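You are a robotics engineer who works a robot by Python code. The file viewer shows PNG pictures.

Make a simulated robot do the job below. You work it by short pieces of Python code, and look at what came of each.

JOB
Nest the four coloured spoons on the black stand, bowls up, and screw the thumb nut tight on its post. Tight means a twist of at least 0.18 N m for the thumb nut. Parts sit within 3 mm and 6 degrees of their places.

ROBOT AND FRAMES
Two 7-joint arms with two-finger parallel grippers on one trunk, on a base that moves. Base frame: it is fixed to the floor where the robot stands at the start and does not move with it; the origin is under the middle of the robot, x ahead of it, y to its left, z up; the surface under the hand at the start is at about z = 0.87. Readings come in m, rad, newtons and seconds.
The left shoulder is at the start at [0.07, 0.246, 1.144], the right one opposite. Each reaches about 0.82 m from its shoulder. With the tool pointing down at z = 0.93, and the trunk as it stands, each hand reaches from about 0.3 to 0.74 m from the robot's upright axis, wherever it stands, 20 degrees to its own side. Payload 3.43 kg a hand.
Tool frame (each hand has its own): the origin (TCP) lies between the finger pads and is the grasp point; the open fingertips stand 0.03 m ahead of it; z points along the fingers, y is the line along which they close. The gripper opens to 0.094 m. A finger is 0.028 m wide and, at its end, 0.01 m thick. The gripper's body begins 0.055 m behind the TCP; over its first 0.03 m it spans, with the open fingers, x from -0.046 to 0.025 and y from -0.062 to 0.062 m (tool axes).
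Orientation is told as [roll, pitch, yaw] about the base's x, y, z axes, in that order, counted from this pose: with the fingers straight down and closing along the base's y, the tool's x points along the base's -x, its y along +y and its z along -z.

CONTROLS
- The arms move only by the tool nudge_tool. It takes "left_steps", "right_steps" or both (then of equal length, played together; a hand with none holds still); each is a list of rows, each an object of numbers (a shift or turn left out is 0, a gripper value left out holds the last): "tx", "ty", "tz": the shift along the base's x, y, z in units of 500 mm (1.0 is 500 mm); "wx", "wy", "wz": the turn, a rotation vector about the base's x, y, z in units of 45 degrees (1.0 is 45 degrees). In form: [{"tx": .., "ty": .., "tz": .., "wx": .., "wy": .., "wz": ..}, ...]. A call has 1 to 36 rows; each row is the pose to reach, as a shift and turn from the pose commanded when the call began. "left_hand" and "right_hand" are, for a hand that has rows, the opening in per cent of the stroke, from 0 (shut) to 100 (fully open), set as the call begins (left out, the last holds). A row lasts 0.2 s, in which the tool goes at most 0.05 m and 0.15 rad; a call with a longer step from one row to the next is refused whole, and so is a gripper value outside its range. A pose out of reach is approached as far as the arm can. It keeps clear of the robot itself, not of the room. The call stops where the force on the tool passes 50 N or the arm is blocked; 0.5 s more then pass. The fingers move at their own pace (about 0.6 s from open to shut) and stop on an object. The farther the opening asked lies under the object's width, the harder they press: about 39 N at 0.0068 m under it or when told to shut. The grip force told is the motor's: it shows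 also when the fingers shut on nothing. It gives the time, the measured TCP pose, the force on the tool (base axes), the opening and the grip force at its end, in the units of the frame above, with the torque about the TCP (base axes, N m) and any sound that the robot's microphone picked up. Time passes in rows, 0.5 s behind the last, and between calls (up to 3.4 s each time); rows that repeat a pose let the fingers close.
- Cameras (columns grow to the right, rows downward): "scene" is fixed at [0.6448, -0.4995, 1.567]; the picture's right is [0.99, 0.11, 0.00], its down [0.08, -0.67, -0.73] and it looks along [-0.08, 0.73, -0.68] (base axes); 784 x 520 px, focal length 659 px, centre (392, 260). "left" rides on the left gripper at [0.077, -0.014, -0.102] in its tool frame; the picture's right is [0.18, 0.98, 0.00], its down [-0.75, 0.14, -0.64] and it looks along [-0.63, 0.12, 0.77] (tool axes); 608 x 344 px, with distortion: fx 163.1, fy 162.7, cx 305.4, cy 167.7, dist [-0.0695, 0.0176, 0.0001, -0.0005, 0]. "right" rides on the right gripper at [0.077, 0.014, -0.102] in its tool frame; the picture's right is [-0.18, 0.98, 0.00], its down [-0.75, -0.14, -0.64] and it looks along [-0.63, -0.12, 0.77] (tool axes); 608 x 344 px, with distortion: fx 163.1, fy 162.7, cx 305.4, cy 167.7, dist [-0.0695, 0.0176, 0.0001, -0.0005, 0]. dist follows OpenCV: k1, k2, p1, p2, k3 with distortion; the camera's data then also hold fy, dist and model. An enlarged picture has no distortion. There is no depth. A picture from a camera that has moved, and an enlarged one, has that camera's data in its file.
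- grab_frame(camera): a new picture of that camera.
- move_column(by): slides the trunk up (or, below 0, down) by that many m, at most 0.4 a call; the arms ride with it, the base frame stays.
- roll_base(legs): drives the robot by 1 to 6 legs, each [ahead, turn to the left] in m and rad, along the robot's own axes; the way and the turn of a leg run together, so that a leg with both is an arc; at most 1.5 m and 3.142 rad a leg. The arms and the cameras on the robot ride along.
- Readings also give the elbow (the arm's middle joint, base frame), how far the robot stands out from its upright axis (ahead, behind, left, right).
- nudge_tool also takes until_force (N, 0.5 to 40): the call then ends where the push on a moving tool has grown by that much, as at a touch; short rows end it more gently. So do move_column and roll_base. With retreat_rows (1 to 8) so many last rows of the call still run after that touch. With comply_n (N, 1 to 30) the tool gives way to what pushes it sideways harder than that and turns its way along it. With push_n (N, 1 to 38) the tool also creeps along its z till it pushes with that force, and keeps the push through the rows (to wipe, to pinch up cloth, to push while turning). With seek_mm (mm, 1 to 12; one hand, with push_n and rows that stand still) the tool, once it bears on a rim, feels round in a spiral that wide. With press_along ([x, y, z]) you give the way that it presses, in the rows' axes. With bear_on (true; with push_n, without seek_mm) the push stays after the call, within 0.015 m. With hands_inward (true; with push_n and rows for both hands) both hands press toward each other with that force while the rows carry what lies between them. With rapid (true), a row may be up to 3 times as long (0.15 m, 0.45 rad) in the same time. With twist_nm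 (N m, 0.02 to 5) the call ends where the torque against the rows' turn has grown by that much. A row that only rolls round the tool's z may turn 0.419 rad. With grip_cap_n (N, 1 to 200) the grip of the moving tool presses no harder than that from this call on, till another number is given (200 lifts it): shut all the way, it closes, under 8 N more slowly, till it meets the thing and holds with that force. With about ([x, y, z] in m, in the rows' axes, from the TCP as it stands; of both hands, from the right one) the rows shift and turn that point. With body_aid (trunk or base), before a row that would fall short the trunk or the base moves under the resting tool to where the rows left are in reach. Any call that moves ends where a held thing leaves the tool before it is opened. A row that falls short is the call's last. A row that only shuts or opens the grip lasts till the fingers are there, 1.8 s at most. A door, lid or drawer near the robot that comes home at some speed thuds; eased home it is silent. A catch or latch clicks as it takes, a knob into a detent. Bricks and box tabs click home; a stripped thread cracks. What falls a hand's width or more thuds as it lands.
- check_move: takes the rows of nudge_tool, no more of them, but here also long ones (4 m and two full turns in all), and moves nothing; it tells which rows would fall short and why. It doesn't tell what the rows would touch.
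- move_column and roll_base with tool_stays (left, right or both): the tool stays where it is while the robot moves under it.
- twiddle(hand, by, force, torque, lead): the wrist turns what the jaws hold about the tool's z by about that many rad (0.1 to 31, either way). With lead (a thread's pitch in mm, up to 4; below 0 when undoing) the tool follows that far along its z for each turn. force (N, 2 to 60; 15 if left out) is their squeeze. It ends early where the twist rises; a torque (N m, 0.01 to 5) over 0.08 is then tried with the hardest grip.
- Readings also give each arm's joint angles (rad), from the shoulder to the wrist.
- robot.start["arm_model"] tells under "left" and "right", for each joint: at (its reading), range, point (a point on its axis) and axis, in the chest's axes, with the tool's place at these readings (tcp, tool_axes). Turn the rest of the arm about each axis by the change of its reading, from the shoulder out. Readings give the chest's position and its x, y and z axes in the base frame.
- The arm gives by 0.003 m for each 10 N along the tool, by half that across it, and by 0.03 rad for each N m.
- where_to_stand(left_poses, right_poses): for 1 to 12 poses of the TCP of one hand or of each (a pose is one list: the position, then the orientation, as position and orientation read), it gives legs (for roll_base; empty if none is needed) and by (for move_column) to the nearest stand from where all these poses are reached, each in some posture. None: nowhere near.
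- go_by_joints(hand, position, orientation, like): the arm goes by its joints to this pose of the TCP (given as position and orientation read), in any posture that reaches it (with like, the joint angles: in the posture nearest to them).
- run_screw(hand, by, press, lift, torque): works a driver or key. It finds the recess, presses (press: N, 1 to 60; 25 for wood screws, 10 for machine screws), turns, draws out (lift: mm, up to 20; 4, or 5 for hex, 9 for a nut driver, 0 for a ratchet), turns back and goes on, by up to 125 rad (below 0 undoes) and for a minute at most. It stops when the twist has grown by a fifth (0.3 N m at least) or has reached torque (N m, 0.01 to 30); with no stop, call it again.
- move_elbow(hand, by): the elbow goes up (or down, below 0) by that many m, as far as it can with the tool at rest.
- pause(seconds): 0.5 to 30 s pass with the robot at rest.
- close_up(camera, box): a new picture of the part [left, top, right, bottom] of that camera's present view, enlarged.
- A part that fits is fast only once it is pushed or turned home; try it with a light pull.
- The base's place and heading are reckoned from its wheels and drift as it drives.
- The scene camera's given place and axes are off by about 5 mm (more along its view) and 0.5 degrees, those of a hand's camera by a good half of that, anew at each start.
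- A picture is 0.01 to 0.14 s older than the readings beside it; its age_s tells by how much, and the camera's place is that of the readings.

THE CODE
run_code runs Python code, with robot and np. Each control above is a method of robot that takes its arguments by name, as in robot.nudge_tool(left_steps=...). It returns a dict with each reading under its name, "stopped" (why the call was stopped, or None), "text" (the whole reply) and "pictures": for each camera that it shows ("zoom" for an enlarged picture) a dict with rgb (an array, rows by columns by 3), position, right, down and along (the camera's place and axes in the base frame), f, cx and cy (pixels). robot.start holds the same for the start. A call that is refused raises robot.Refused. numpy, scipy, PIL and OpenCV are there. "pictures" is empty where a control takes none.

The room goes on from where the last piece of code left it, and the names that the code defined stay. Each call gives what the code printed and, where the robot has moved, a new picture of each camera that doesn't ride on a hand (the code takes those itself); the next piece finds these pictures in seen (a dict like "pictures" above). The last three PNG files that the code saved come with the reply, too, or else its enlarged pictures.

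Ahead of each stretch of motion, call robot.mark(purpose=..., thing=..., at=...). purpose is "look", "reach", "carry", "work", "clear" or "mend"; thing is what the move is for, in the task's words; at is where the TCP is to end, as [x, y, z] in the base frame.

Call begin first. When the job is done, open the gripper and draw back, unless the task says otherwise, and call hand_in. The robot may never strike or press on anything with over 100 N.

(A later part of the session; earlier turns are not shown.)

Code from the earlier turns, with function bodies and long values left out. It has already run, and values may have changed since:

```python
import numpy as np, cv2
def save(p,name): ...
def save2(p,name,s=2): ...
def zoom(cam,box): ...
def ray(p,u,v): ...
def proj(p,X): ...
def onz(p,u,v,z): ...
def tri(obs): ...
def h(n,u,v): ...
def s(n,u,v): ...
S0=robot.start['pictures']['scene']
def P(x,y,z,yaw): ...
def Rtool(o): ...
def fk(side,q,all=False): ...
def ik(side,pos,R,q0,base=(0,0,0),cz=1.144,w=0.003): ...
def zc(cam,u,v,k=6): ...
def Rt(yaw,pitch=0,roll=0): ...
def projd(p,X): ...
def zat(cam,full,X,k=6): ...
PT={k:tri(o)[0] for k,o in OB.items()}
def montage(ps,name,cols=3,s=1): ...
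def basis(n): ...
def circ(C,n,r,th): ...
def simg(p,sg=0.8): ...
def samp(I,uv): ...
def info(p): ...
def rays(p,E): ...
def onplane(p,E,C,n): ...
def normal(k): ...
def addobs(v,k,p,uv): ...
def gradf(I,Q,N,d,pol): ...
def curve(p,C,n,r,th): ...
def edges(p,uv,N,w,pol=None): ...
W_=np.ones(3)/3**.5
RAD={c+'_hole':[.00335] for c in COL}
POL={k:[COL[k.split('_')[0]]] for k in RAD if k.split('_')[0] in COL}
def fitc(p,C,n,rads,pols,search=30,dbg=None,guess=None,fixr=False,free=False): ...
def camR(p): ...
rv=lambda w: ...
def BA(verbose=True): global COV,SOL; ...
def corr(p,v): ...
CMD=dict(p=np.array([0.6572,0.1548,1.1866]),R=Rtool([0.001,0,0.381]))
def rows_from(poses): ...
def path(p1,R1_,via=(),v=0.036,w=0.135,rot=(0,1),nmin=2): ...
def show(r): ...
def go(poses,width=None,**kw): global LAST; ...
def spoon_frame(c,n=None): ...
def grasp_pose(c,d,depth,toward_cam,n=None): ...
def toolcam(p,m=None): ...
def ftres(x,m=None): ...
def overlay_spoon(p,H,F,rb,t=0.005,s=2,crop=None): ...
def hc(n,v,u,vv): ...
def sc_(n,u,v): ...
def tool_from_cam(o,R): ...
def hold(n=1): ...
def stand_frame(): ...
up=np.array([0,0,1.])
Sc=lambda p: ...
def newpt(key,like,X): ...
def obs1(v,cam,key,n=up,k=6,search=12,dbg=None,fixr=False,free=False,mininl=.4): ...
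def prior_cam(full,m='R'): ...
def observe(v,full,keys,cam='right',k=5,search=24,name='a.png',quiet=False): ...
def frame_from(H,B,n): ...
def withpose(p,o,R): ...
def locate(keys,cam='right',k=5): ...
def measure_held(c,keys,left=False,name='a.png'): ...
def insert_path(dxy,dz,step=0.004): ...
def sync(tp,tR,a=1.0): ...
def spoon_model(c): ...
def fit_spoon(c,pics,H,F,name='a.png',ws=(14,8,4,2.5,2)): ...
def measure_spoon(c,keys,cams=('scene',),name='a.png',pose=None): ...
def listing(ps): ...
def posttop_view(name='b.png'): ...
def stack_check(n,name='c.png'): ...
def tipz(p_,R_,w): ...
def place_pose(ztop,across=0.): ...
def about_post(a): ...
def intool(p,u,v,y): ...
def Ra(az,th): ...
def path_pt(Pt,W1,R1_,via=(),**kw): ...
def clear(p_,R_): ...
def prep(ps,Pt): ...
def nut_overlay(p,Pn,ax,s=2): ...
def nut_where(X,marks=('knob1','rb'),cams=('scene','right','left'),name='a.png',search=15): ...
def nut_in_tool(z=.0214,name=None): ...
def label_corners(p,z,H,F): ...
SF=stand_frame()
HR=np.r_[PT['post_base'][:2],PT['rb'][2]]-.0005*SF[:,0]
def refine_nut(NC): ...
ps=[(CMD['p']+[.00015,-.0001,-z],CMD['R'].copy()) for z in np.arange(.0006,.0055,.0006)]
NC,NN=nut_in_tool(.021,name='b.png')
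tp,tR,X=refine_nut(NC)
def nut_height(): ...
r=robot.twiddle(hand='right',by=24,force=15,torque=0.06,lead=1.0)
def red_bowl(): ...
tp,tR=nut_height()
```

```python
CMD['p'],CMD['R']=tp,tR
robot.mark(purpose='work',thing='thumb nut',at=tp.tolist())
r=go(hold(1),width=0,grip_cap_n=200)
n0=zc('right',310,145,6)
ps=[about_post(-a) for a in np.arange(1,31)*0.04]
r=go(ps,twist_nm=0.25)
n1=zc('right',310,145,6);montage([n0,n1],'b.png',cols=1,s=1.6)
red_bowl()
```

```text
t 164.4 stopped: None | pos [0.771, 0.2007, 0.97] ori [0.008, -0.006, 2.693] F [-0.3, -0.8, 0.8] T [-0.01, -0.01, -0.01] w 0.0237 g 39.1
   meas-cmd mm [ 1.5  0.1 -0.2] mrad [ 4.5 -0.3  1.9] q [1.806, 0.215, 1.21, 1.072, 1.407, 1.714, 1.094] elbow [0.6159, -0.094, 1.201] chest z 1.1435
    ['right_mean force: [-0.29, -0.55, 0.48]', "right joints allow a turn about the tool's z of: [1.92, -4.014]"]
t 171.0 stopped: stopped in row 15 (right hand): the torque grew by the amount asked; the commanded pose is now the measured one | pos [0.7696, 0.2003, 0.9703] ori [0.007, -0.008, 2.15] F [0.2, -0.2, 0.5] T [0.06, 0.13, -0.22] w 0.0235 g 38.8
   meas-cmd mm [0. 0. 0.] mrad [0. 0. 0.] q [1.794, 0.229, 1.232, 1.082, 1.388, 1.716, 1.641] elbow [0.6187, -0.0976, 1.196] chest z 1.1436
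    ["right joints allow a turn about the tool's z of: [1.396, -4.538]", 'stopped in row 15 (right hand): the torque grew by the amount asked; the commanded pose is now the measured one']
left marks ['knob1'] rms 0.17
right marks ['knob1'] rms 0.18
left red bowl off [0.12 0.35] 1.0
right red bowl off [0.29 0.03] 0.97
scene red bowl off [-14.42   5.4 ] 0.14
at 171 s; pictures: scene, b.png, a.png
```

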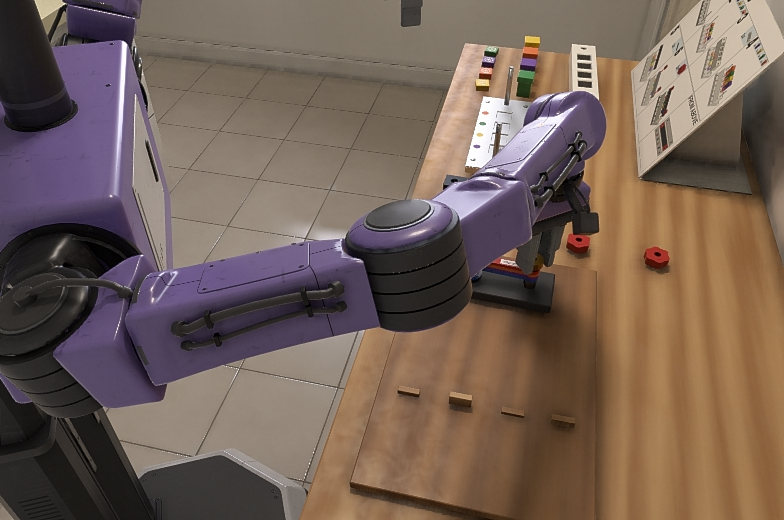

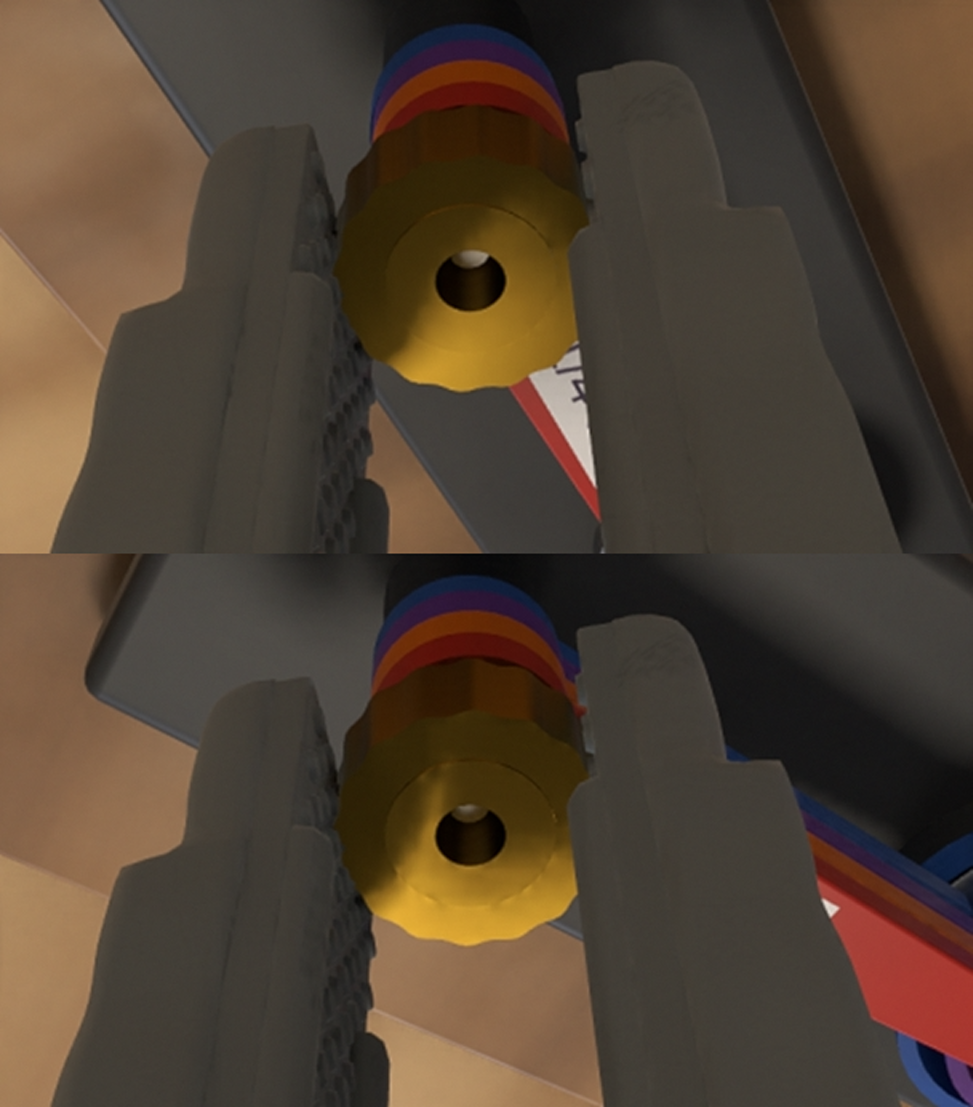

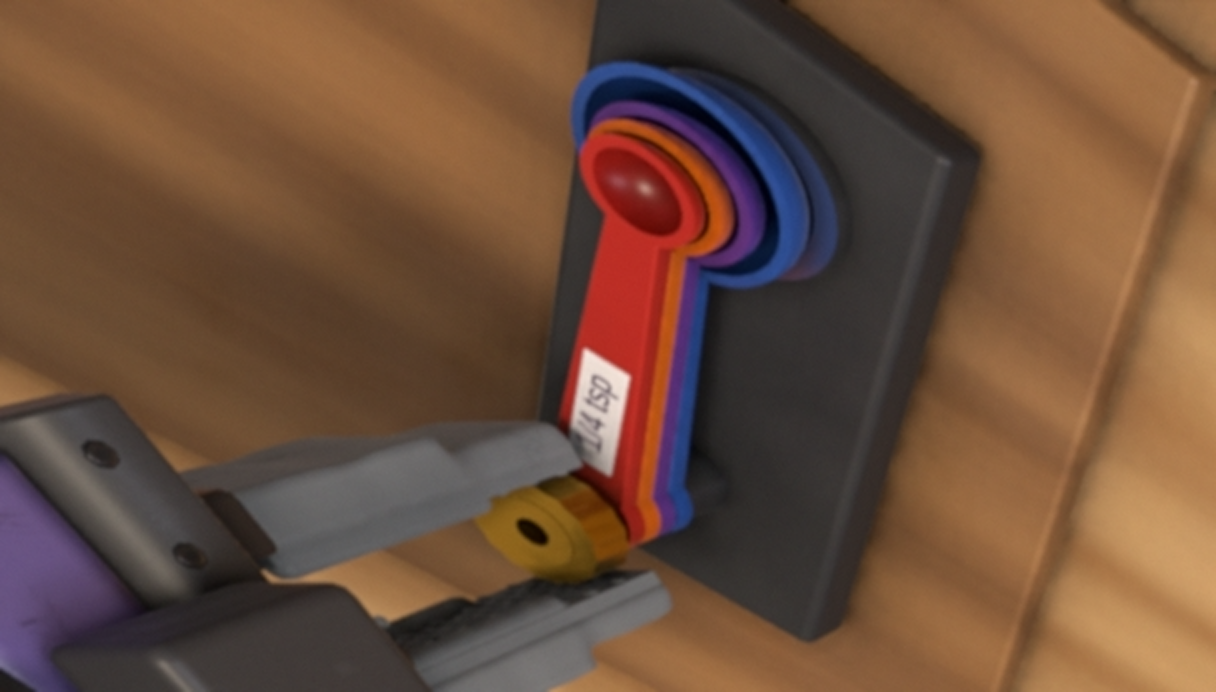

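```python
r=go([about_post(-a) for a in (0.03,0.06,0.09,0.12,0.145)])
n2=zc('right',310,145,6);montage([n1,n2],'b.png',cols=1,s=1.6)
red_bowl()
```

```text
t 172.8 stopped: None | pos [0.7695, 0.2003, 0.9703] ori [0.006, -0.01, 2.023] F [0.0, -0.9, -1.5] T [0.02, 0.04, 0.14] w 0.0235 g 39.1
   meas-cmd mm [-0.1  0.1  0. ] mrad [ 2.2 -0.  18. ] q [1.792, 0.232, 1.239, 1.089, 1.381, 1.716, 1.773] elbow [0.6209, -0.097, 1.1987] chest z 1.1435
    ["right joints allow a turn about the tool's z of: [1.222, -4.712]"]
left marks ['knob1'] rms 0.17
right marks ['knob1'] rms 0.3
left red bowl off [0.14 0.42] 1.0
right red bowl off [0.74 0.77] 0.99
scene red bowl off [-12.65   0.82] 0.17
at 173 s; pictures: scene, b.png, a.png
```

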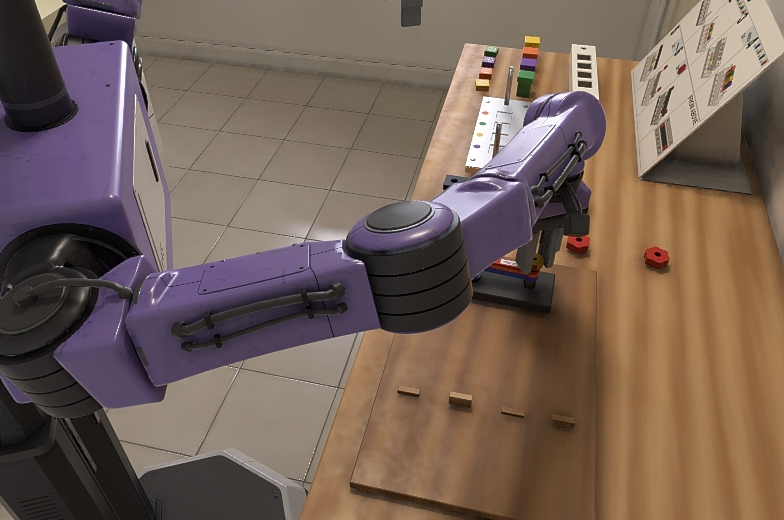

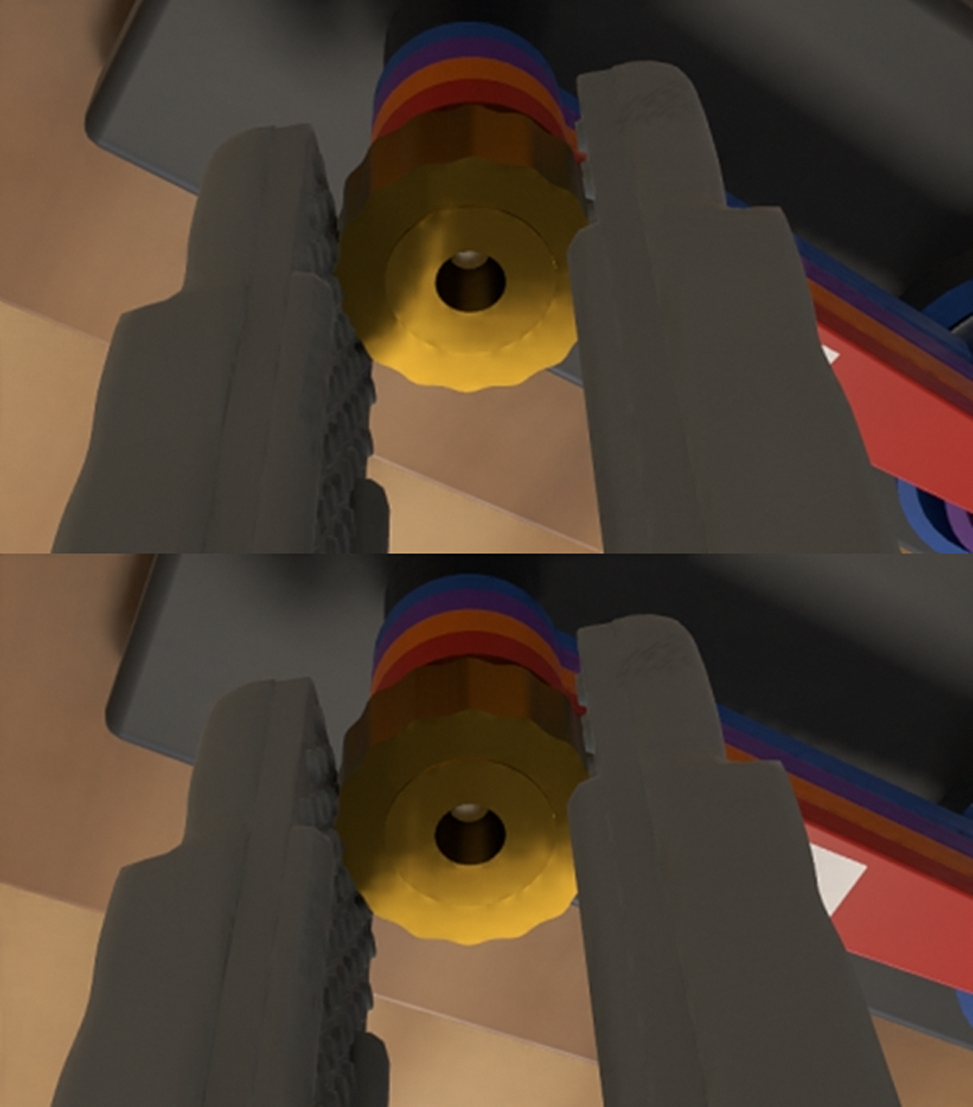

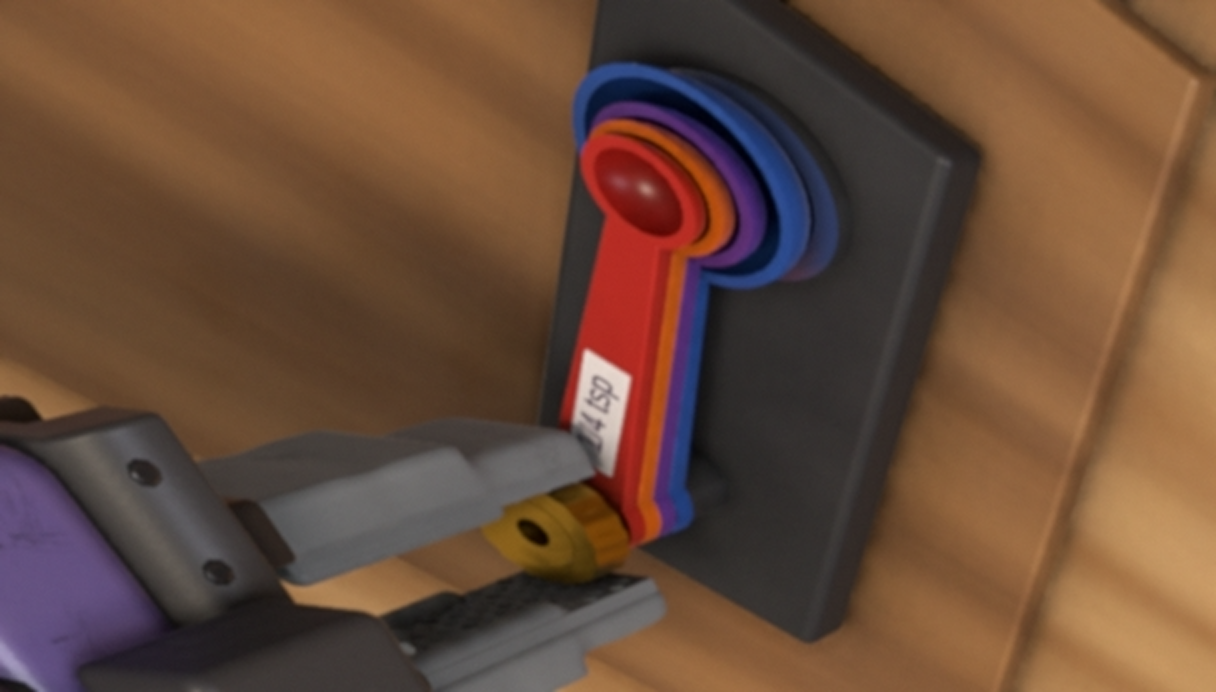

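```python
r=robot.pause(seconds=0.5);show(r);b0=r['right_torque'][2];y0=r['right_orientation'][2]
r=go([about_post(-a) for a in (0.02,0.04,0.06,0.08,0.10)],twist_nm=float(max(0.08,0.24-b0)))
print('baseline',b0,'turned',y0-r['right_orientation'][2])
```

```text
t 173.3 stopped: None | pos [0.7695, 0.2003, 0.9703] ori [0.008, -0.009, 2.021] F [-2.4, -0.7, -3.5] T [0.02, -0.03, 0.2] w 0.0235 g 38.8
   meas-cmd mm [-0.1  0.1  0. ] mrad [ 0.5  1.3 16. ] q [1.792, 0.232, 1.239, 1.089, 1.381, 1.716, 1.775] elbow [0.6209, -0.097, 1.1987] chest z 1.1435
    ['right_mean force: [-1.61, -0.73, -2.61]']
t 174.1 stopped: stopped in row 2 (right hand): the torque grew by the amount asked; the commanded pose is now the measured one | pos [0.7695, 0.2003, 0.9703] ori [0.007, -0.008, 2.007] F [-2.0, -0.2, -0.7] T [0.0, -0.04, -0.27] w 0.0235 g 39.3
   meas-cmd mm [0. 0. 0.] mrad [0. 0. 0.] q [1.791, 0.232, 1.239, 1.086, 1.381, 1.716, 1.787] elbow [0.6209, -0.097, 1.1987] chest z 1.1436
    ["right joints allow a turn about the tool's z of: [1.222, -4.712]", 'stopped in row 2 (right hand): the torque grew by the amount asked; the commanded pose is now the measured one']
baseline 0.2 turned 0.01399999999999979
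at 174 s; pictures: scene
```

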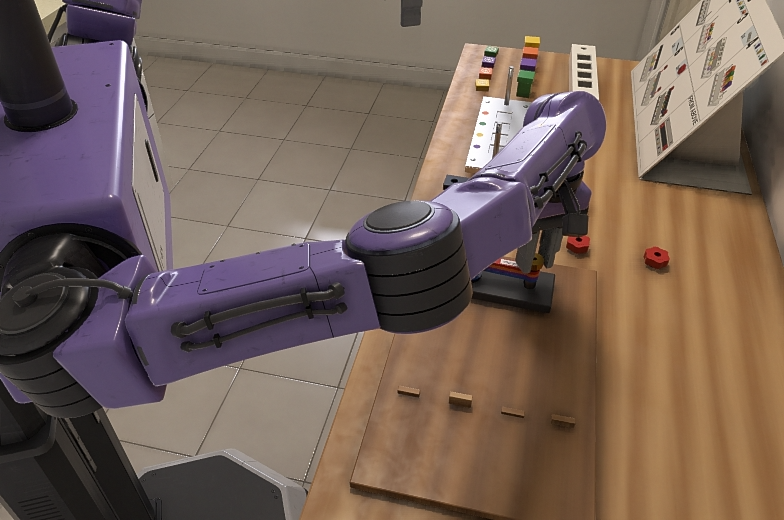

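```python
end=np.array([.70,.17,1.13])
robot.mark(purpose='clear',thing='thumb nut',at=end.tolist())
ps=hold(1)+path(end,CMD['R'],via=[CMD['p']+.1*up],v=.028)
r=go(ps,width=.07)
off=stack_check(4,'c.png');red_bowl()
p=Sc(zat('scene',Sc(S0),PT['post_top']));f=fitc(p,PT['post_top']+.006*up,up,[.0033],[W_],search=15,free=True)
o,d=ray(p,*f['uv']);t=((PT['post_top']-o)[:2]@d[:2])/(d[:2]@d[:2]);print('nut top - post top',np.round((o+t*d-PT['post_top'])*1e3,2),f['n'])
save(zat('scene',Sc(S0),PT['post_base']-[.045,0,-.01]),'b.png')
```

```text
t 177.2 stopped: None | pos [0.7013, 0.1682, 1.1276] ori [0.004, -0.008, 2.021] F [-0.3, -1.2, 0.4] T [-0.02, 0.02, 0.0] w 0.0696 g 0.1
   meas-cmd mm [ 1.3 -1.8 -2.4] mrad [ 1.3 -2.7 14. ] q [2.122, 0.374, 1.302, 1.37, 1.435, 1.988, 1.791] elbow [0.5953, -0.149, 1.2827] chest z 1.1435
    ["right joints allow a turn about the tool's z of: [1.222, -4.712]"]
blue bowl off (along, across) mm [-0.06 -0.78] 0.5
purple bowl off (along, across) mm [1.97 7.34] 0.24
orange bowl off (along, across) mm [ 0.14 -0.1 ] 0.44
red bowl off (along, across) mm [0.18 0.13] 0.85
left marks ['knob1'] rms 0.18
right marks ['knob1'] rms 0.26
left red bowl off [0.17 0.43] 1.0
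right red bowl off [0.31 0.68] 1.0
scene red bowl off [0.11 0.2 ] 0.94
nut top - post top [ 0.33 -0.06  5.38] [ 0.00260685 -0.01010705  0.99994552]
at 177 s; pictures: scene, c.png, a.png, b.png
```

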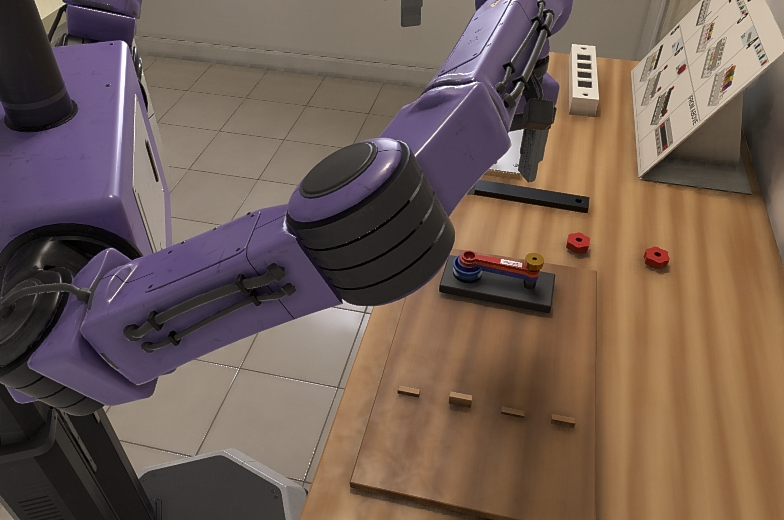

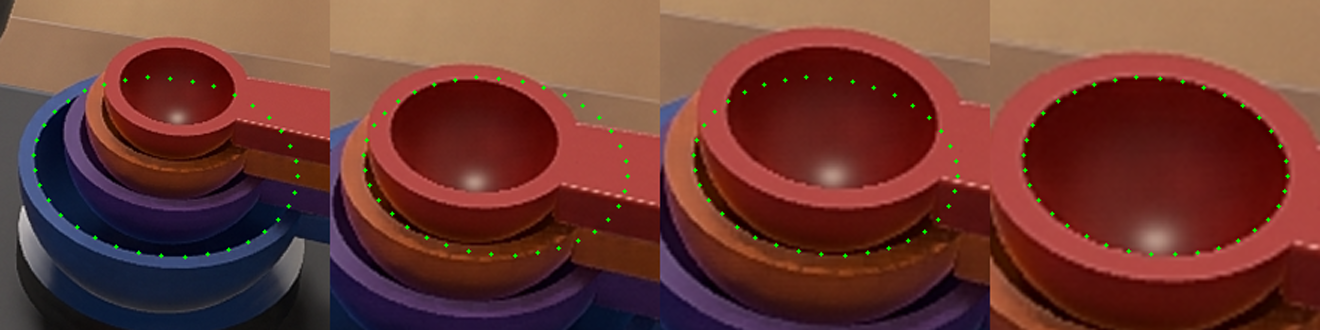

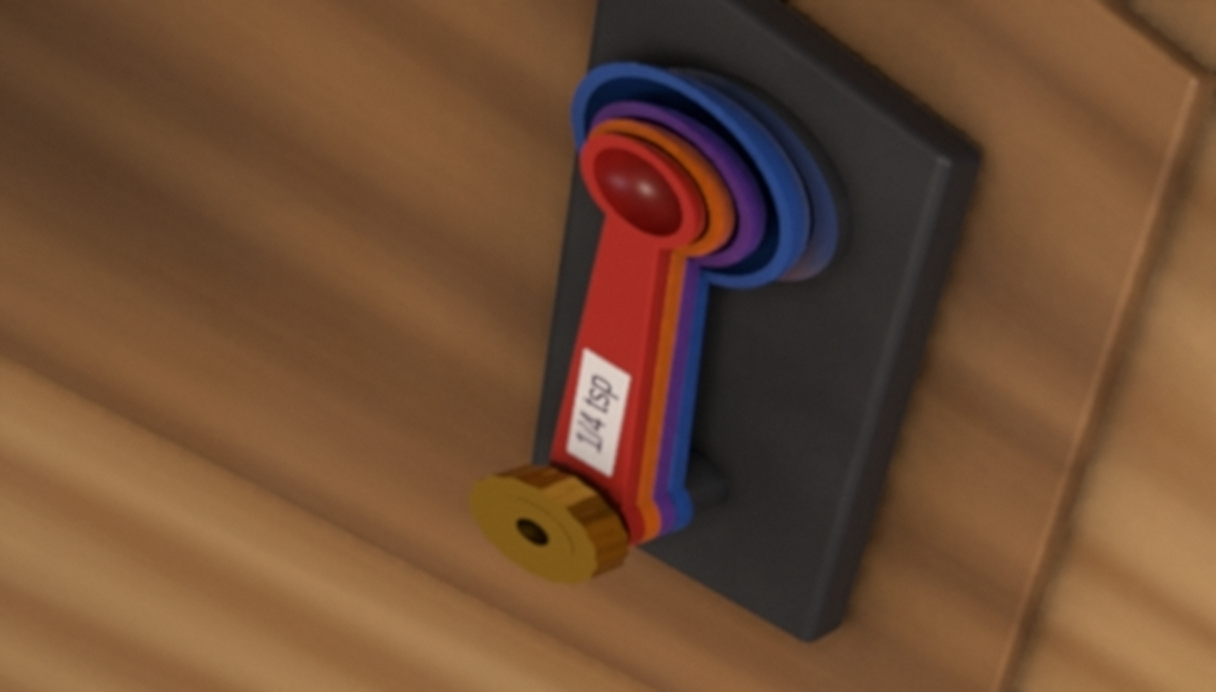

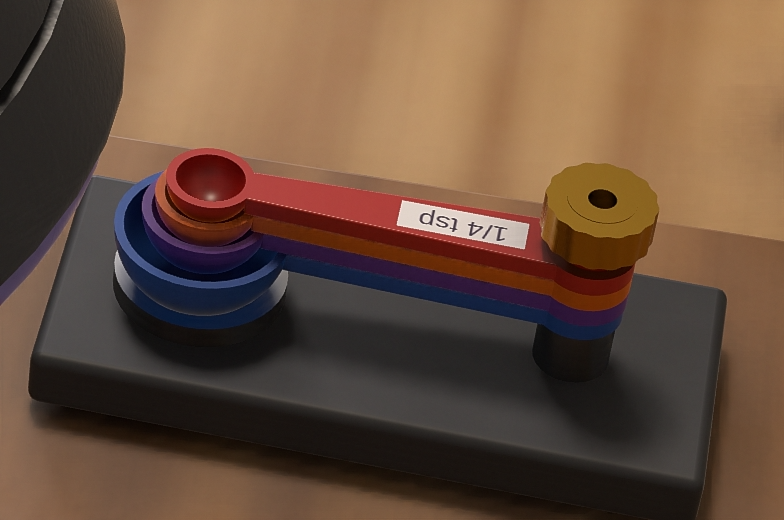

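```python
full,o,R=locate(['knob1']);fl,ol,Rl=locate(['knob1'],'left',6);dbg=[]
X=np.r_[PT['ring'][:2],PT['post_base'][2]+.0099]
for cam,fu,oo,R_ in(('right',full,o,R),('left',fl,ol,Rl),('scene',S0,*SOL['cams']['S'])):
    f=fitc(withpose(zat(cam,withpose(fu,oo,R_),X),oo,R_),X,up,RAD['purple_bowl'],[[0,0,1.]],search=0,fixr=True,dbg=dbg)
    print(cam,np.round((f['C']-X)@SF*1e3,2),f['inl'])
montage(dbg,'a.png',s=1.5);save2(full,'b.png');save2(zoom('left',[170,70,420,215]),'c.png')
```

```text
right marks ['knob1'] rms 0.26
left marks ['knob1'] rms 0.18
right [0.3  0.54 0.  ] 0.4027777777777778
left [0.15 0.1  0.  ] 0.5694444444444444
scene [ 0.14 -0.07  0.  ] 0.4861111111111111
at 177 s; pictures: a.png, b.png, c.png
```

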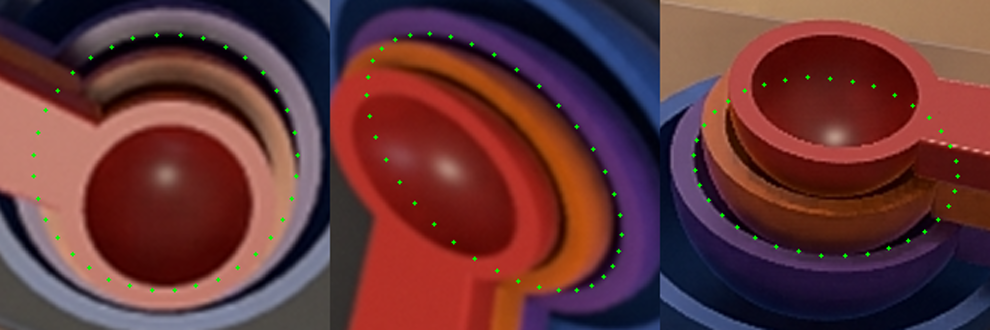

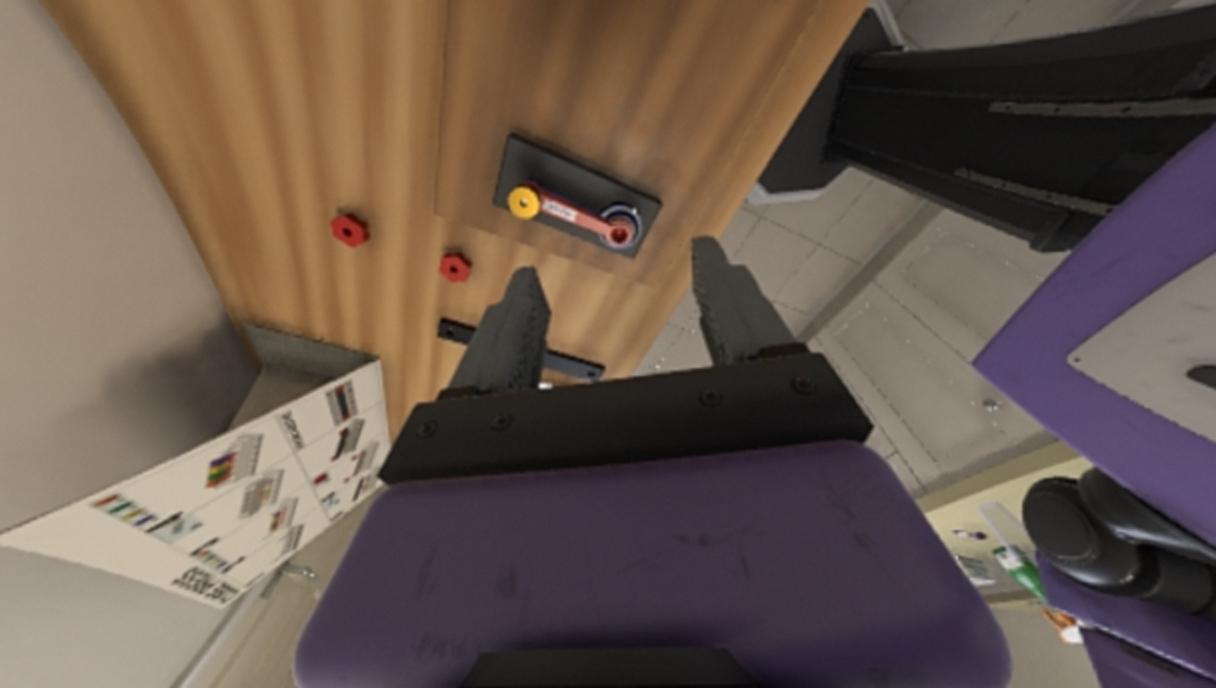

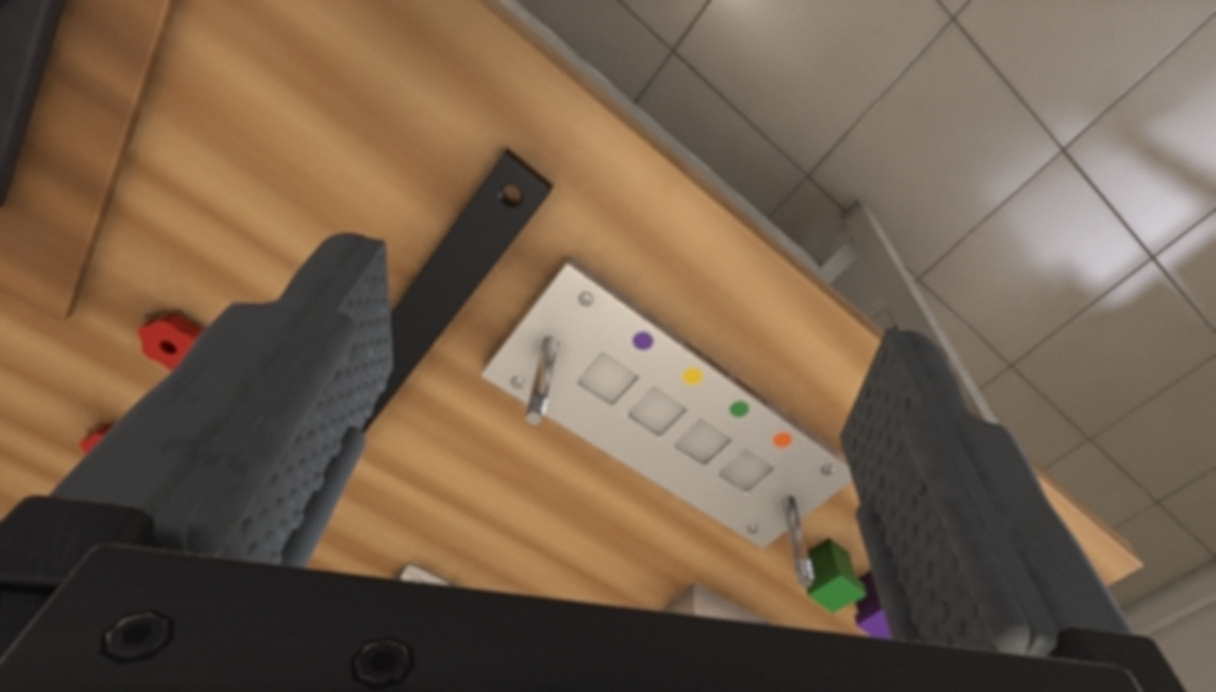

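Request:
hand_in()

```text
Handed in.
```

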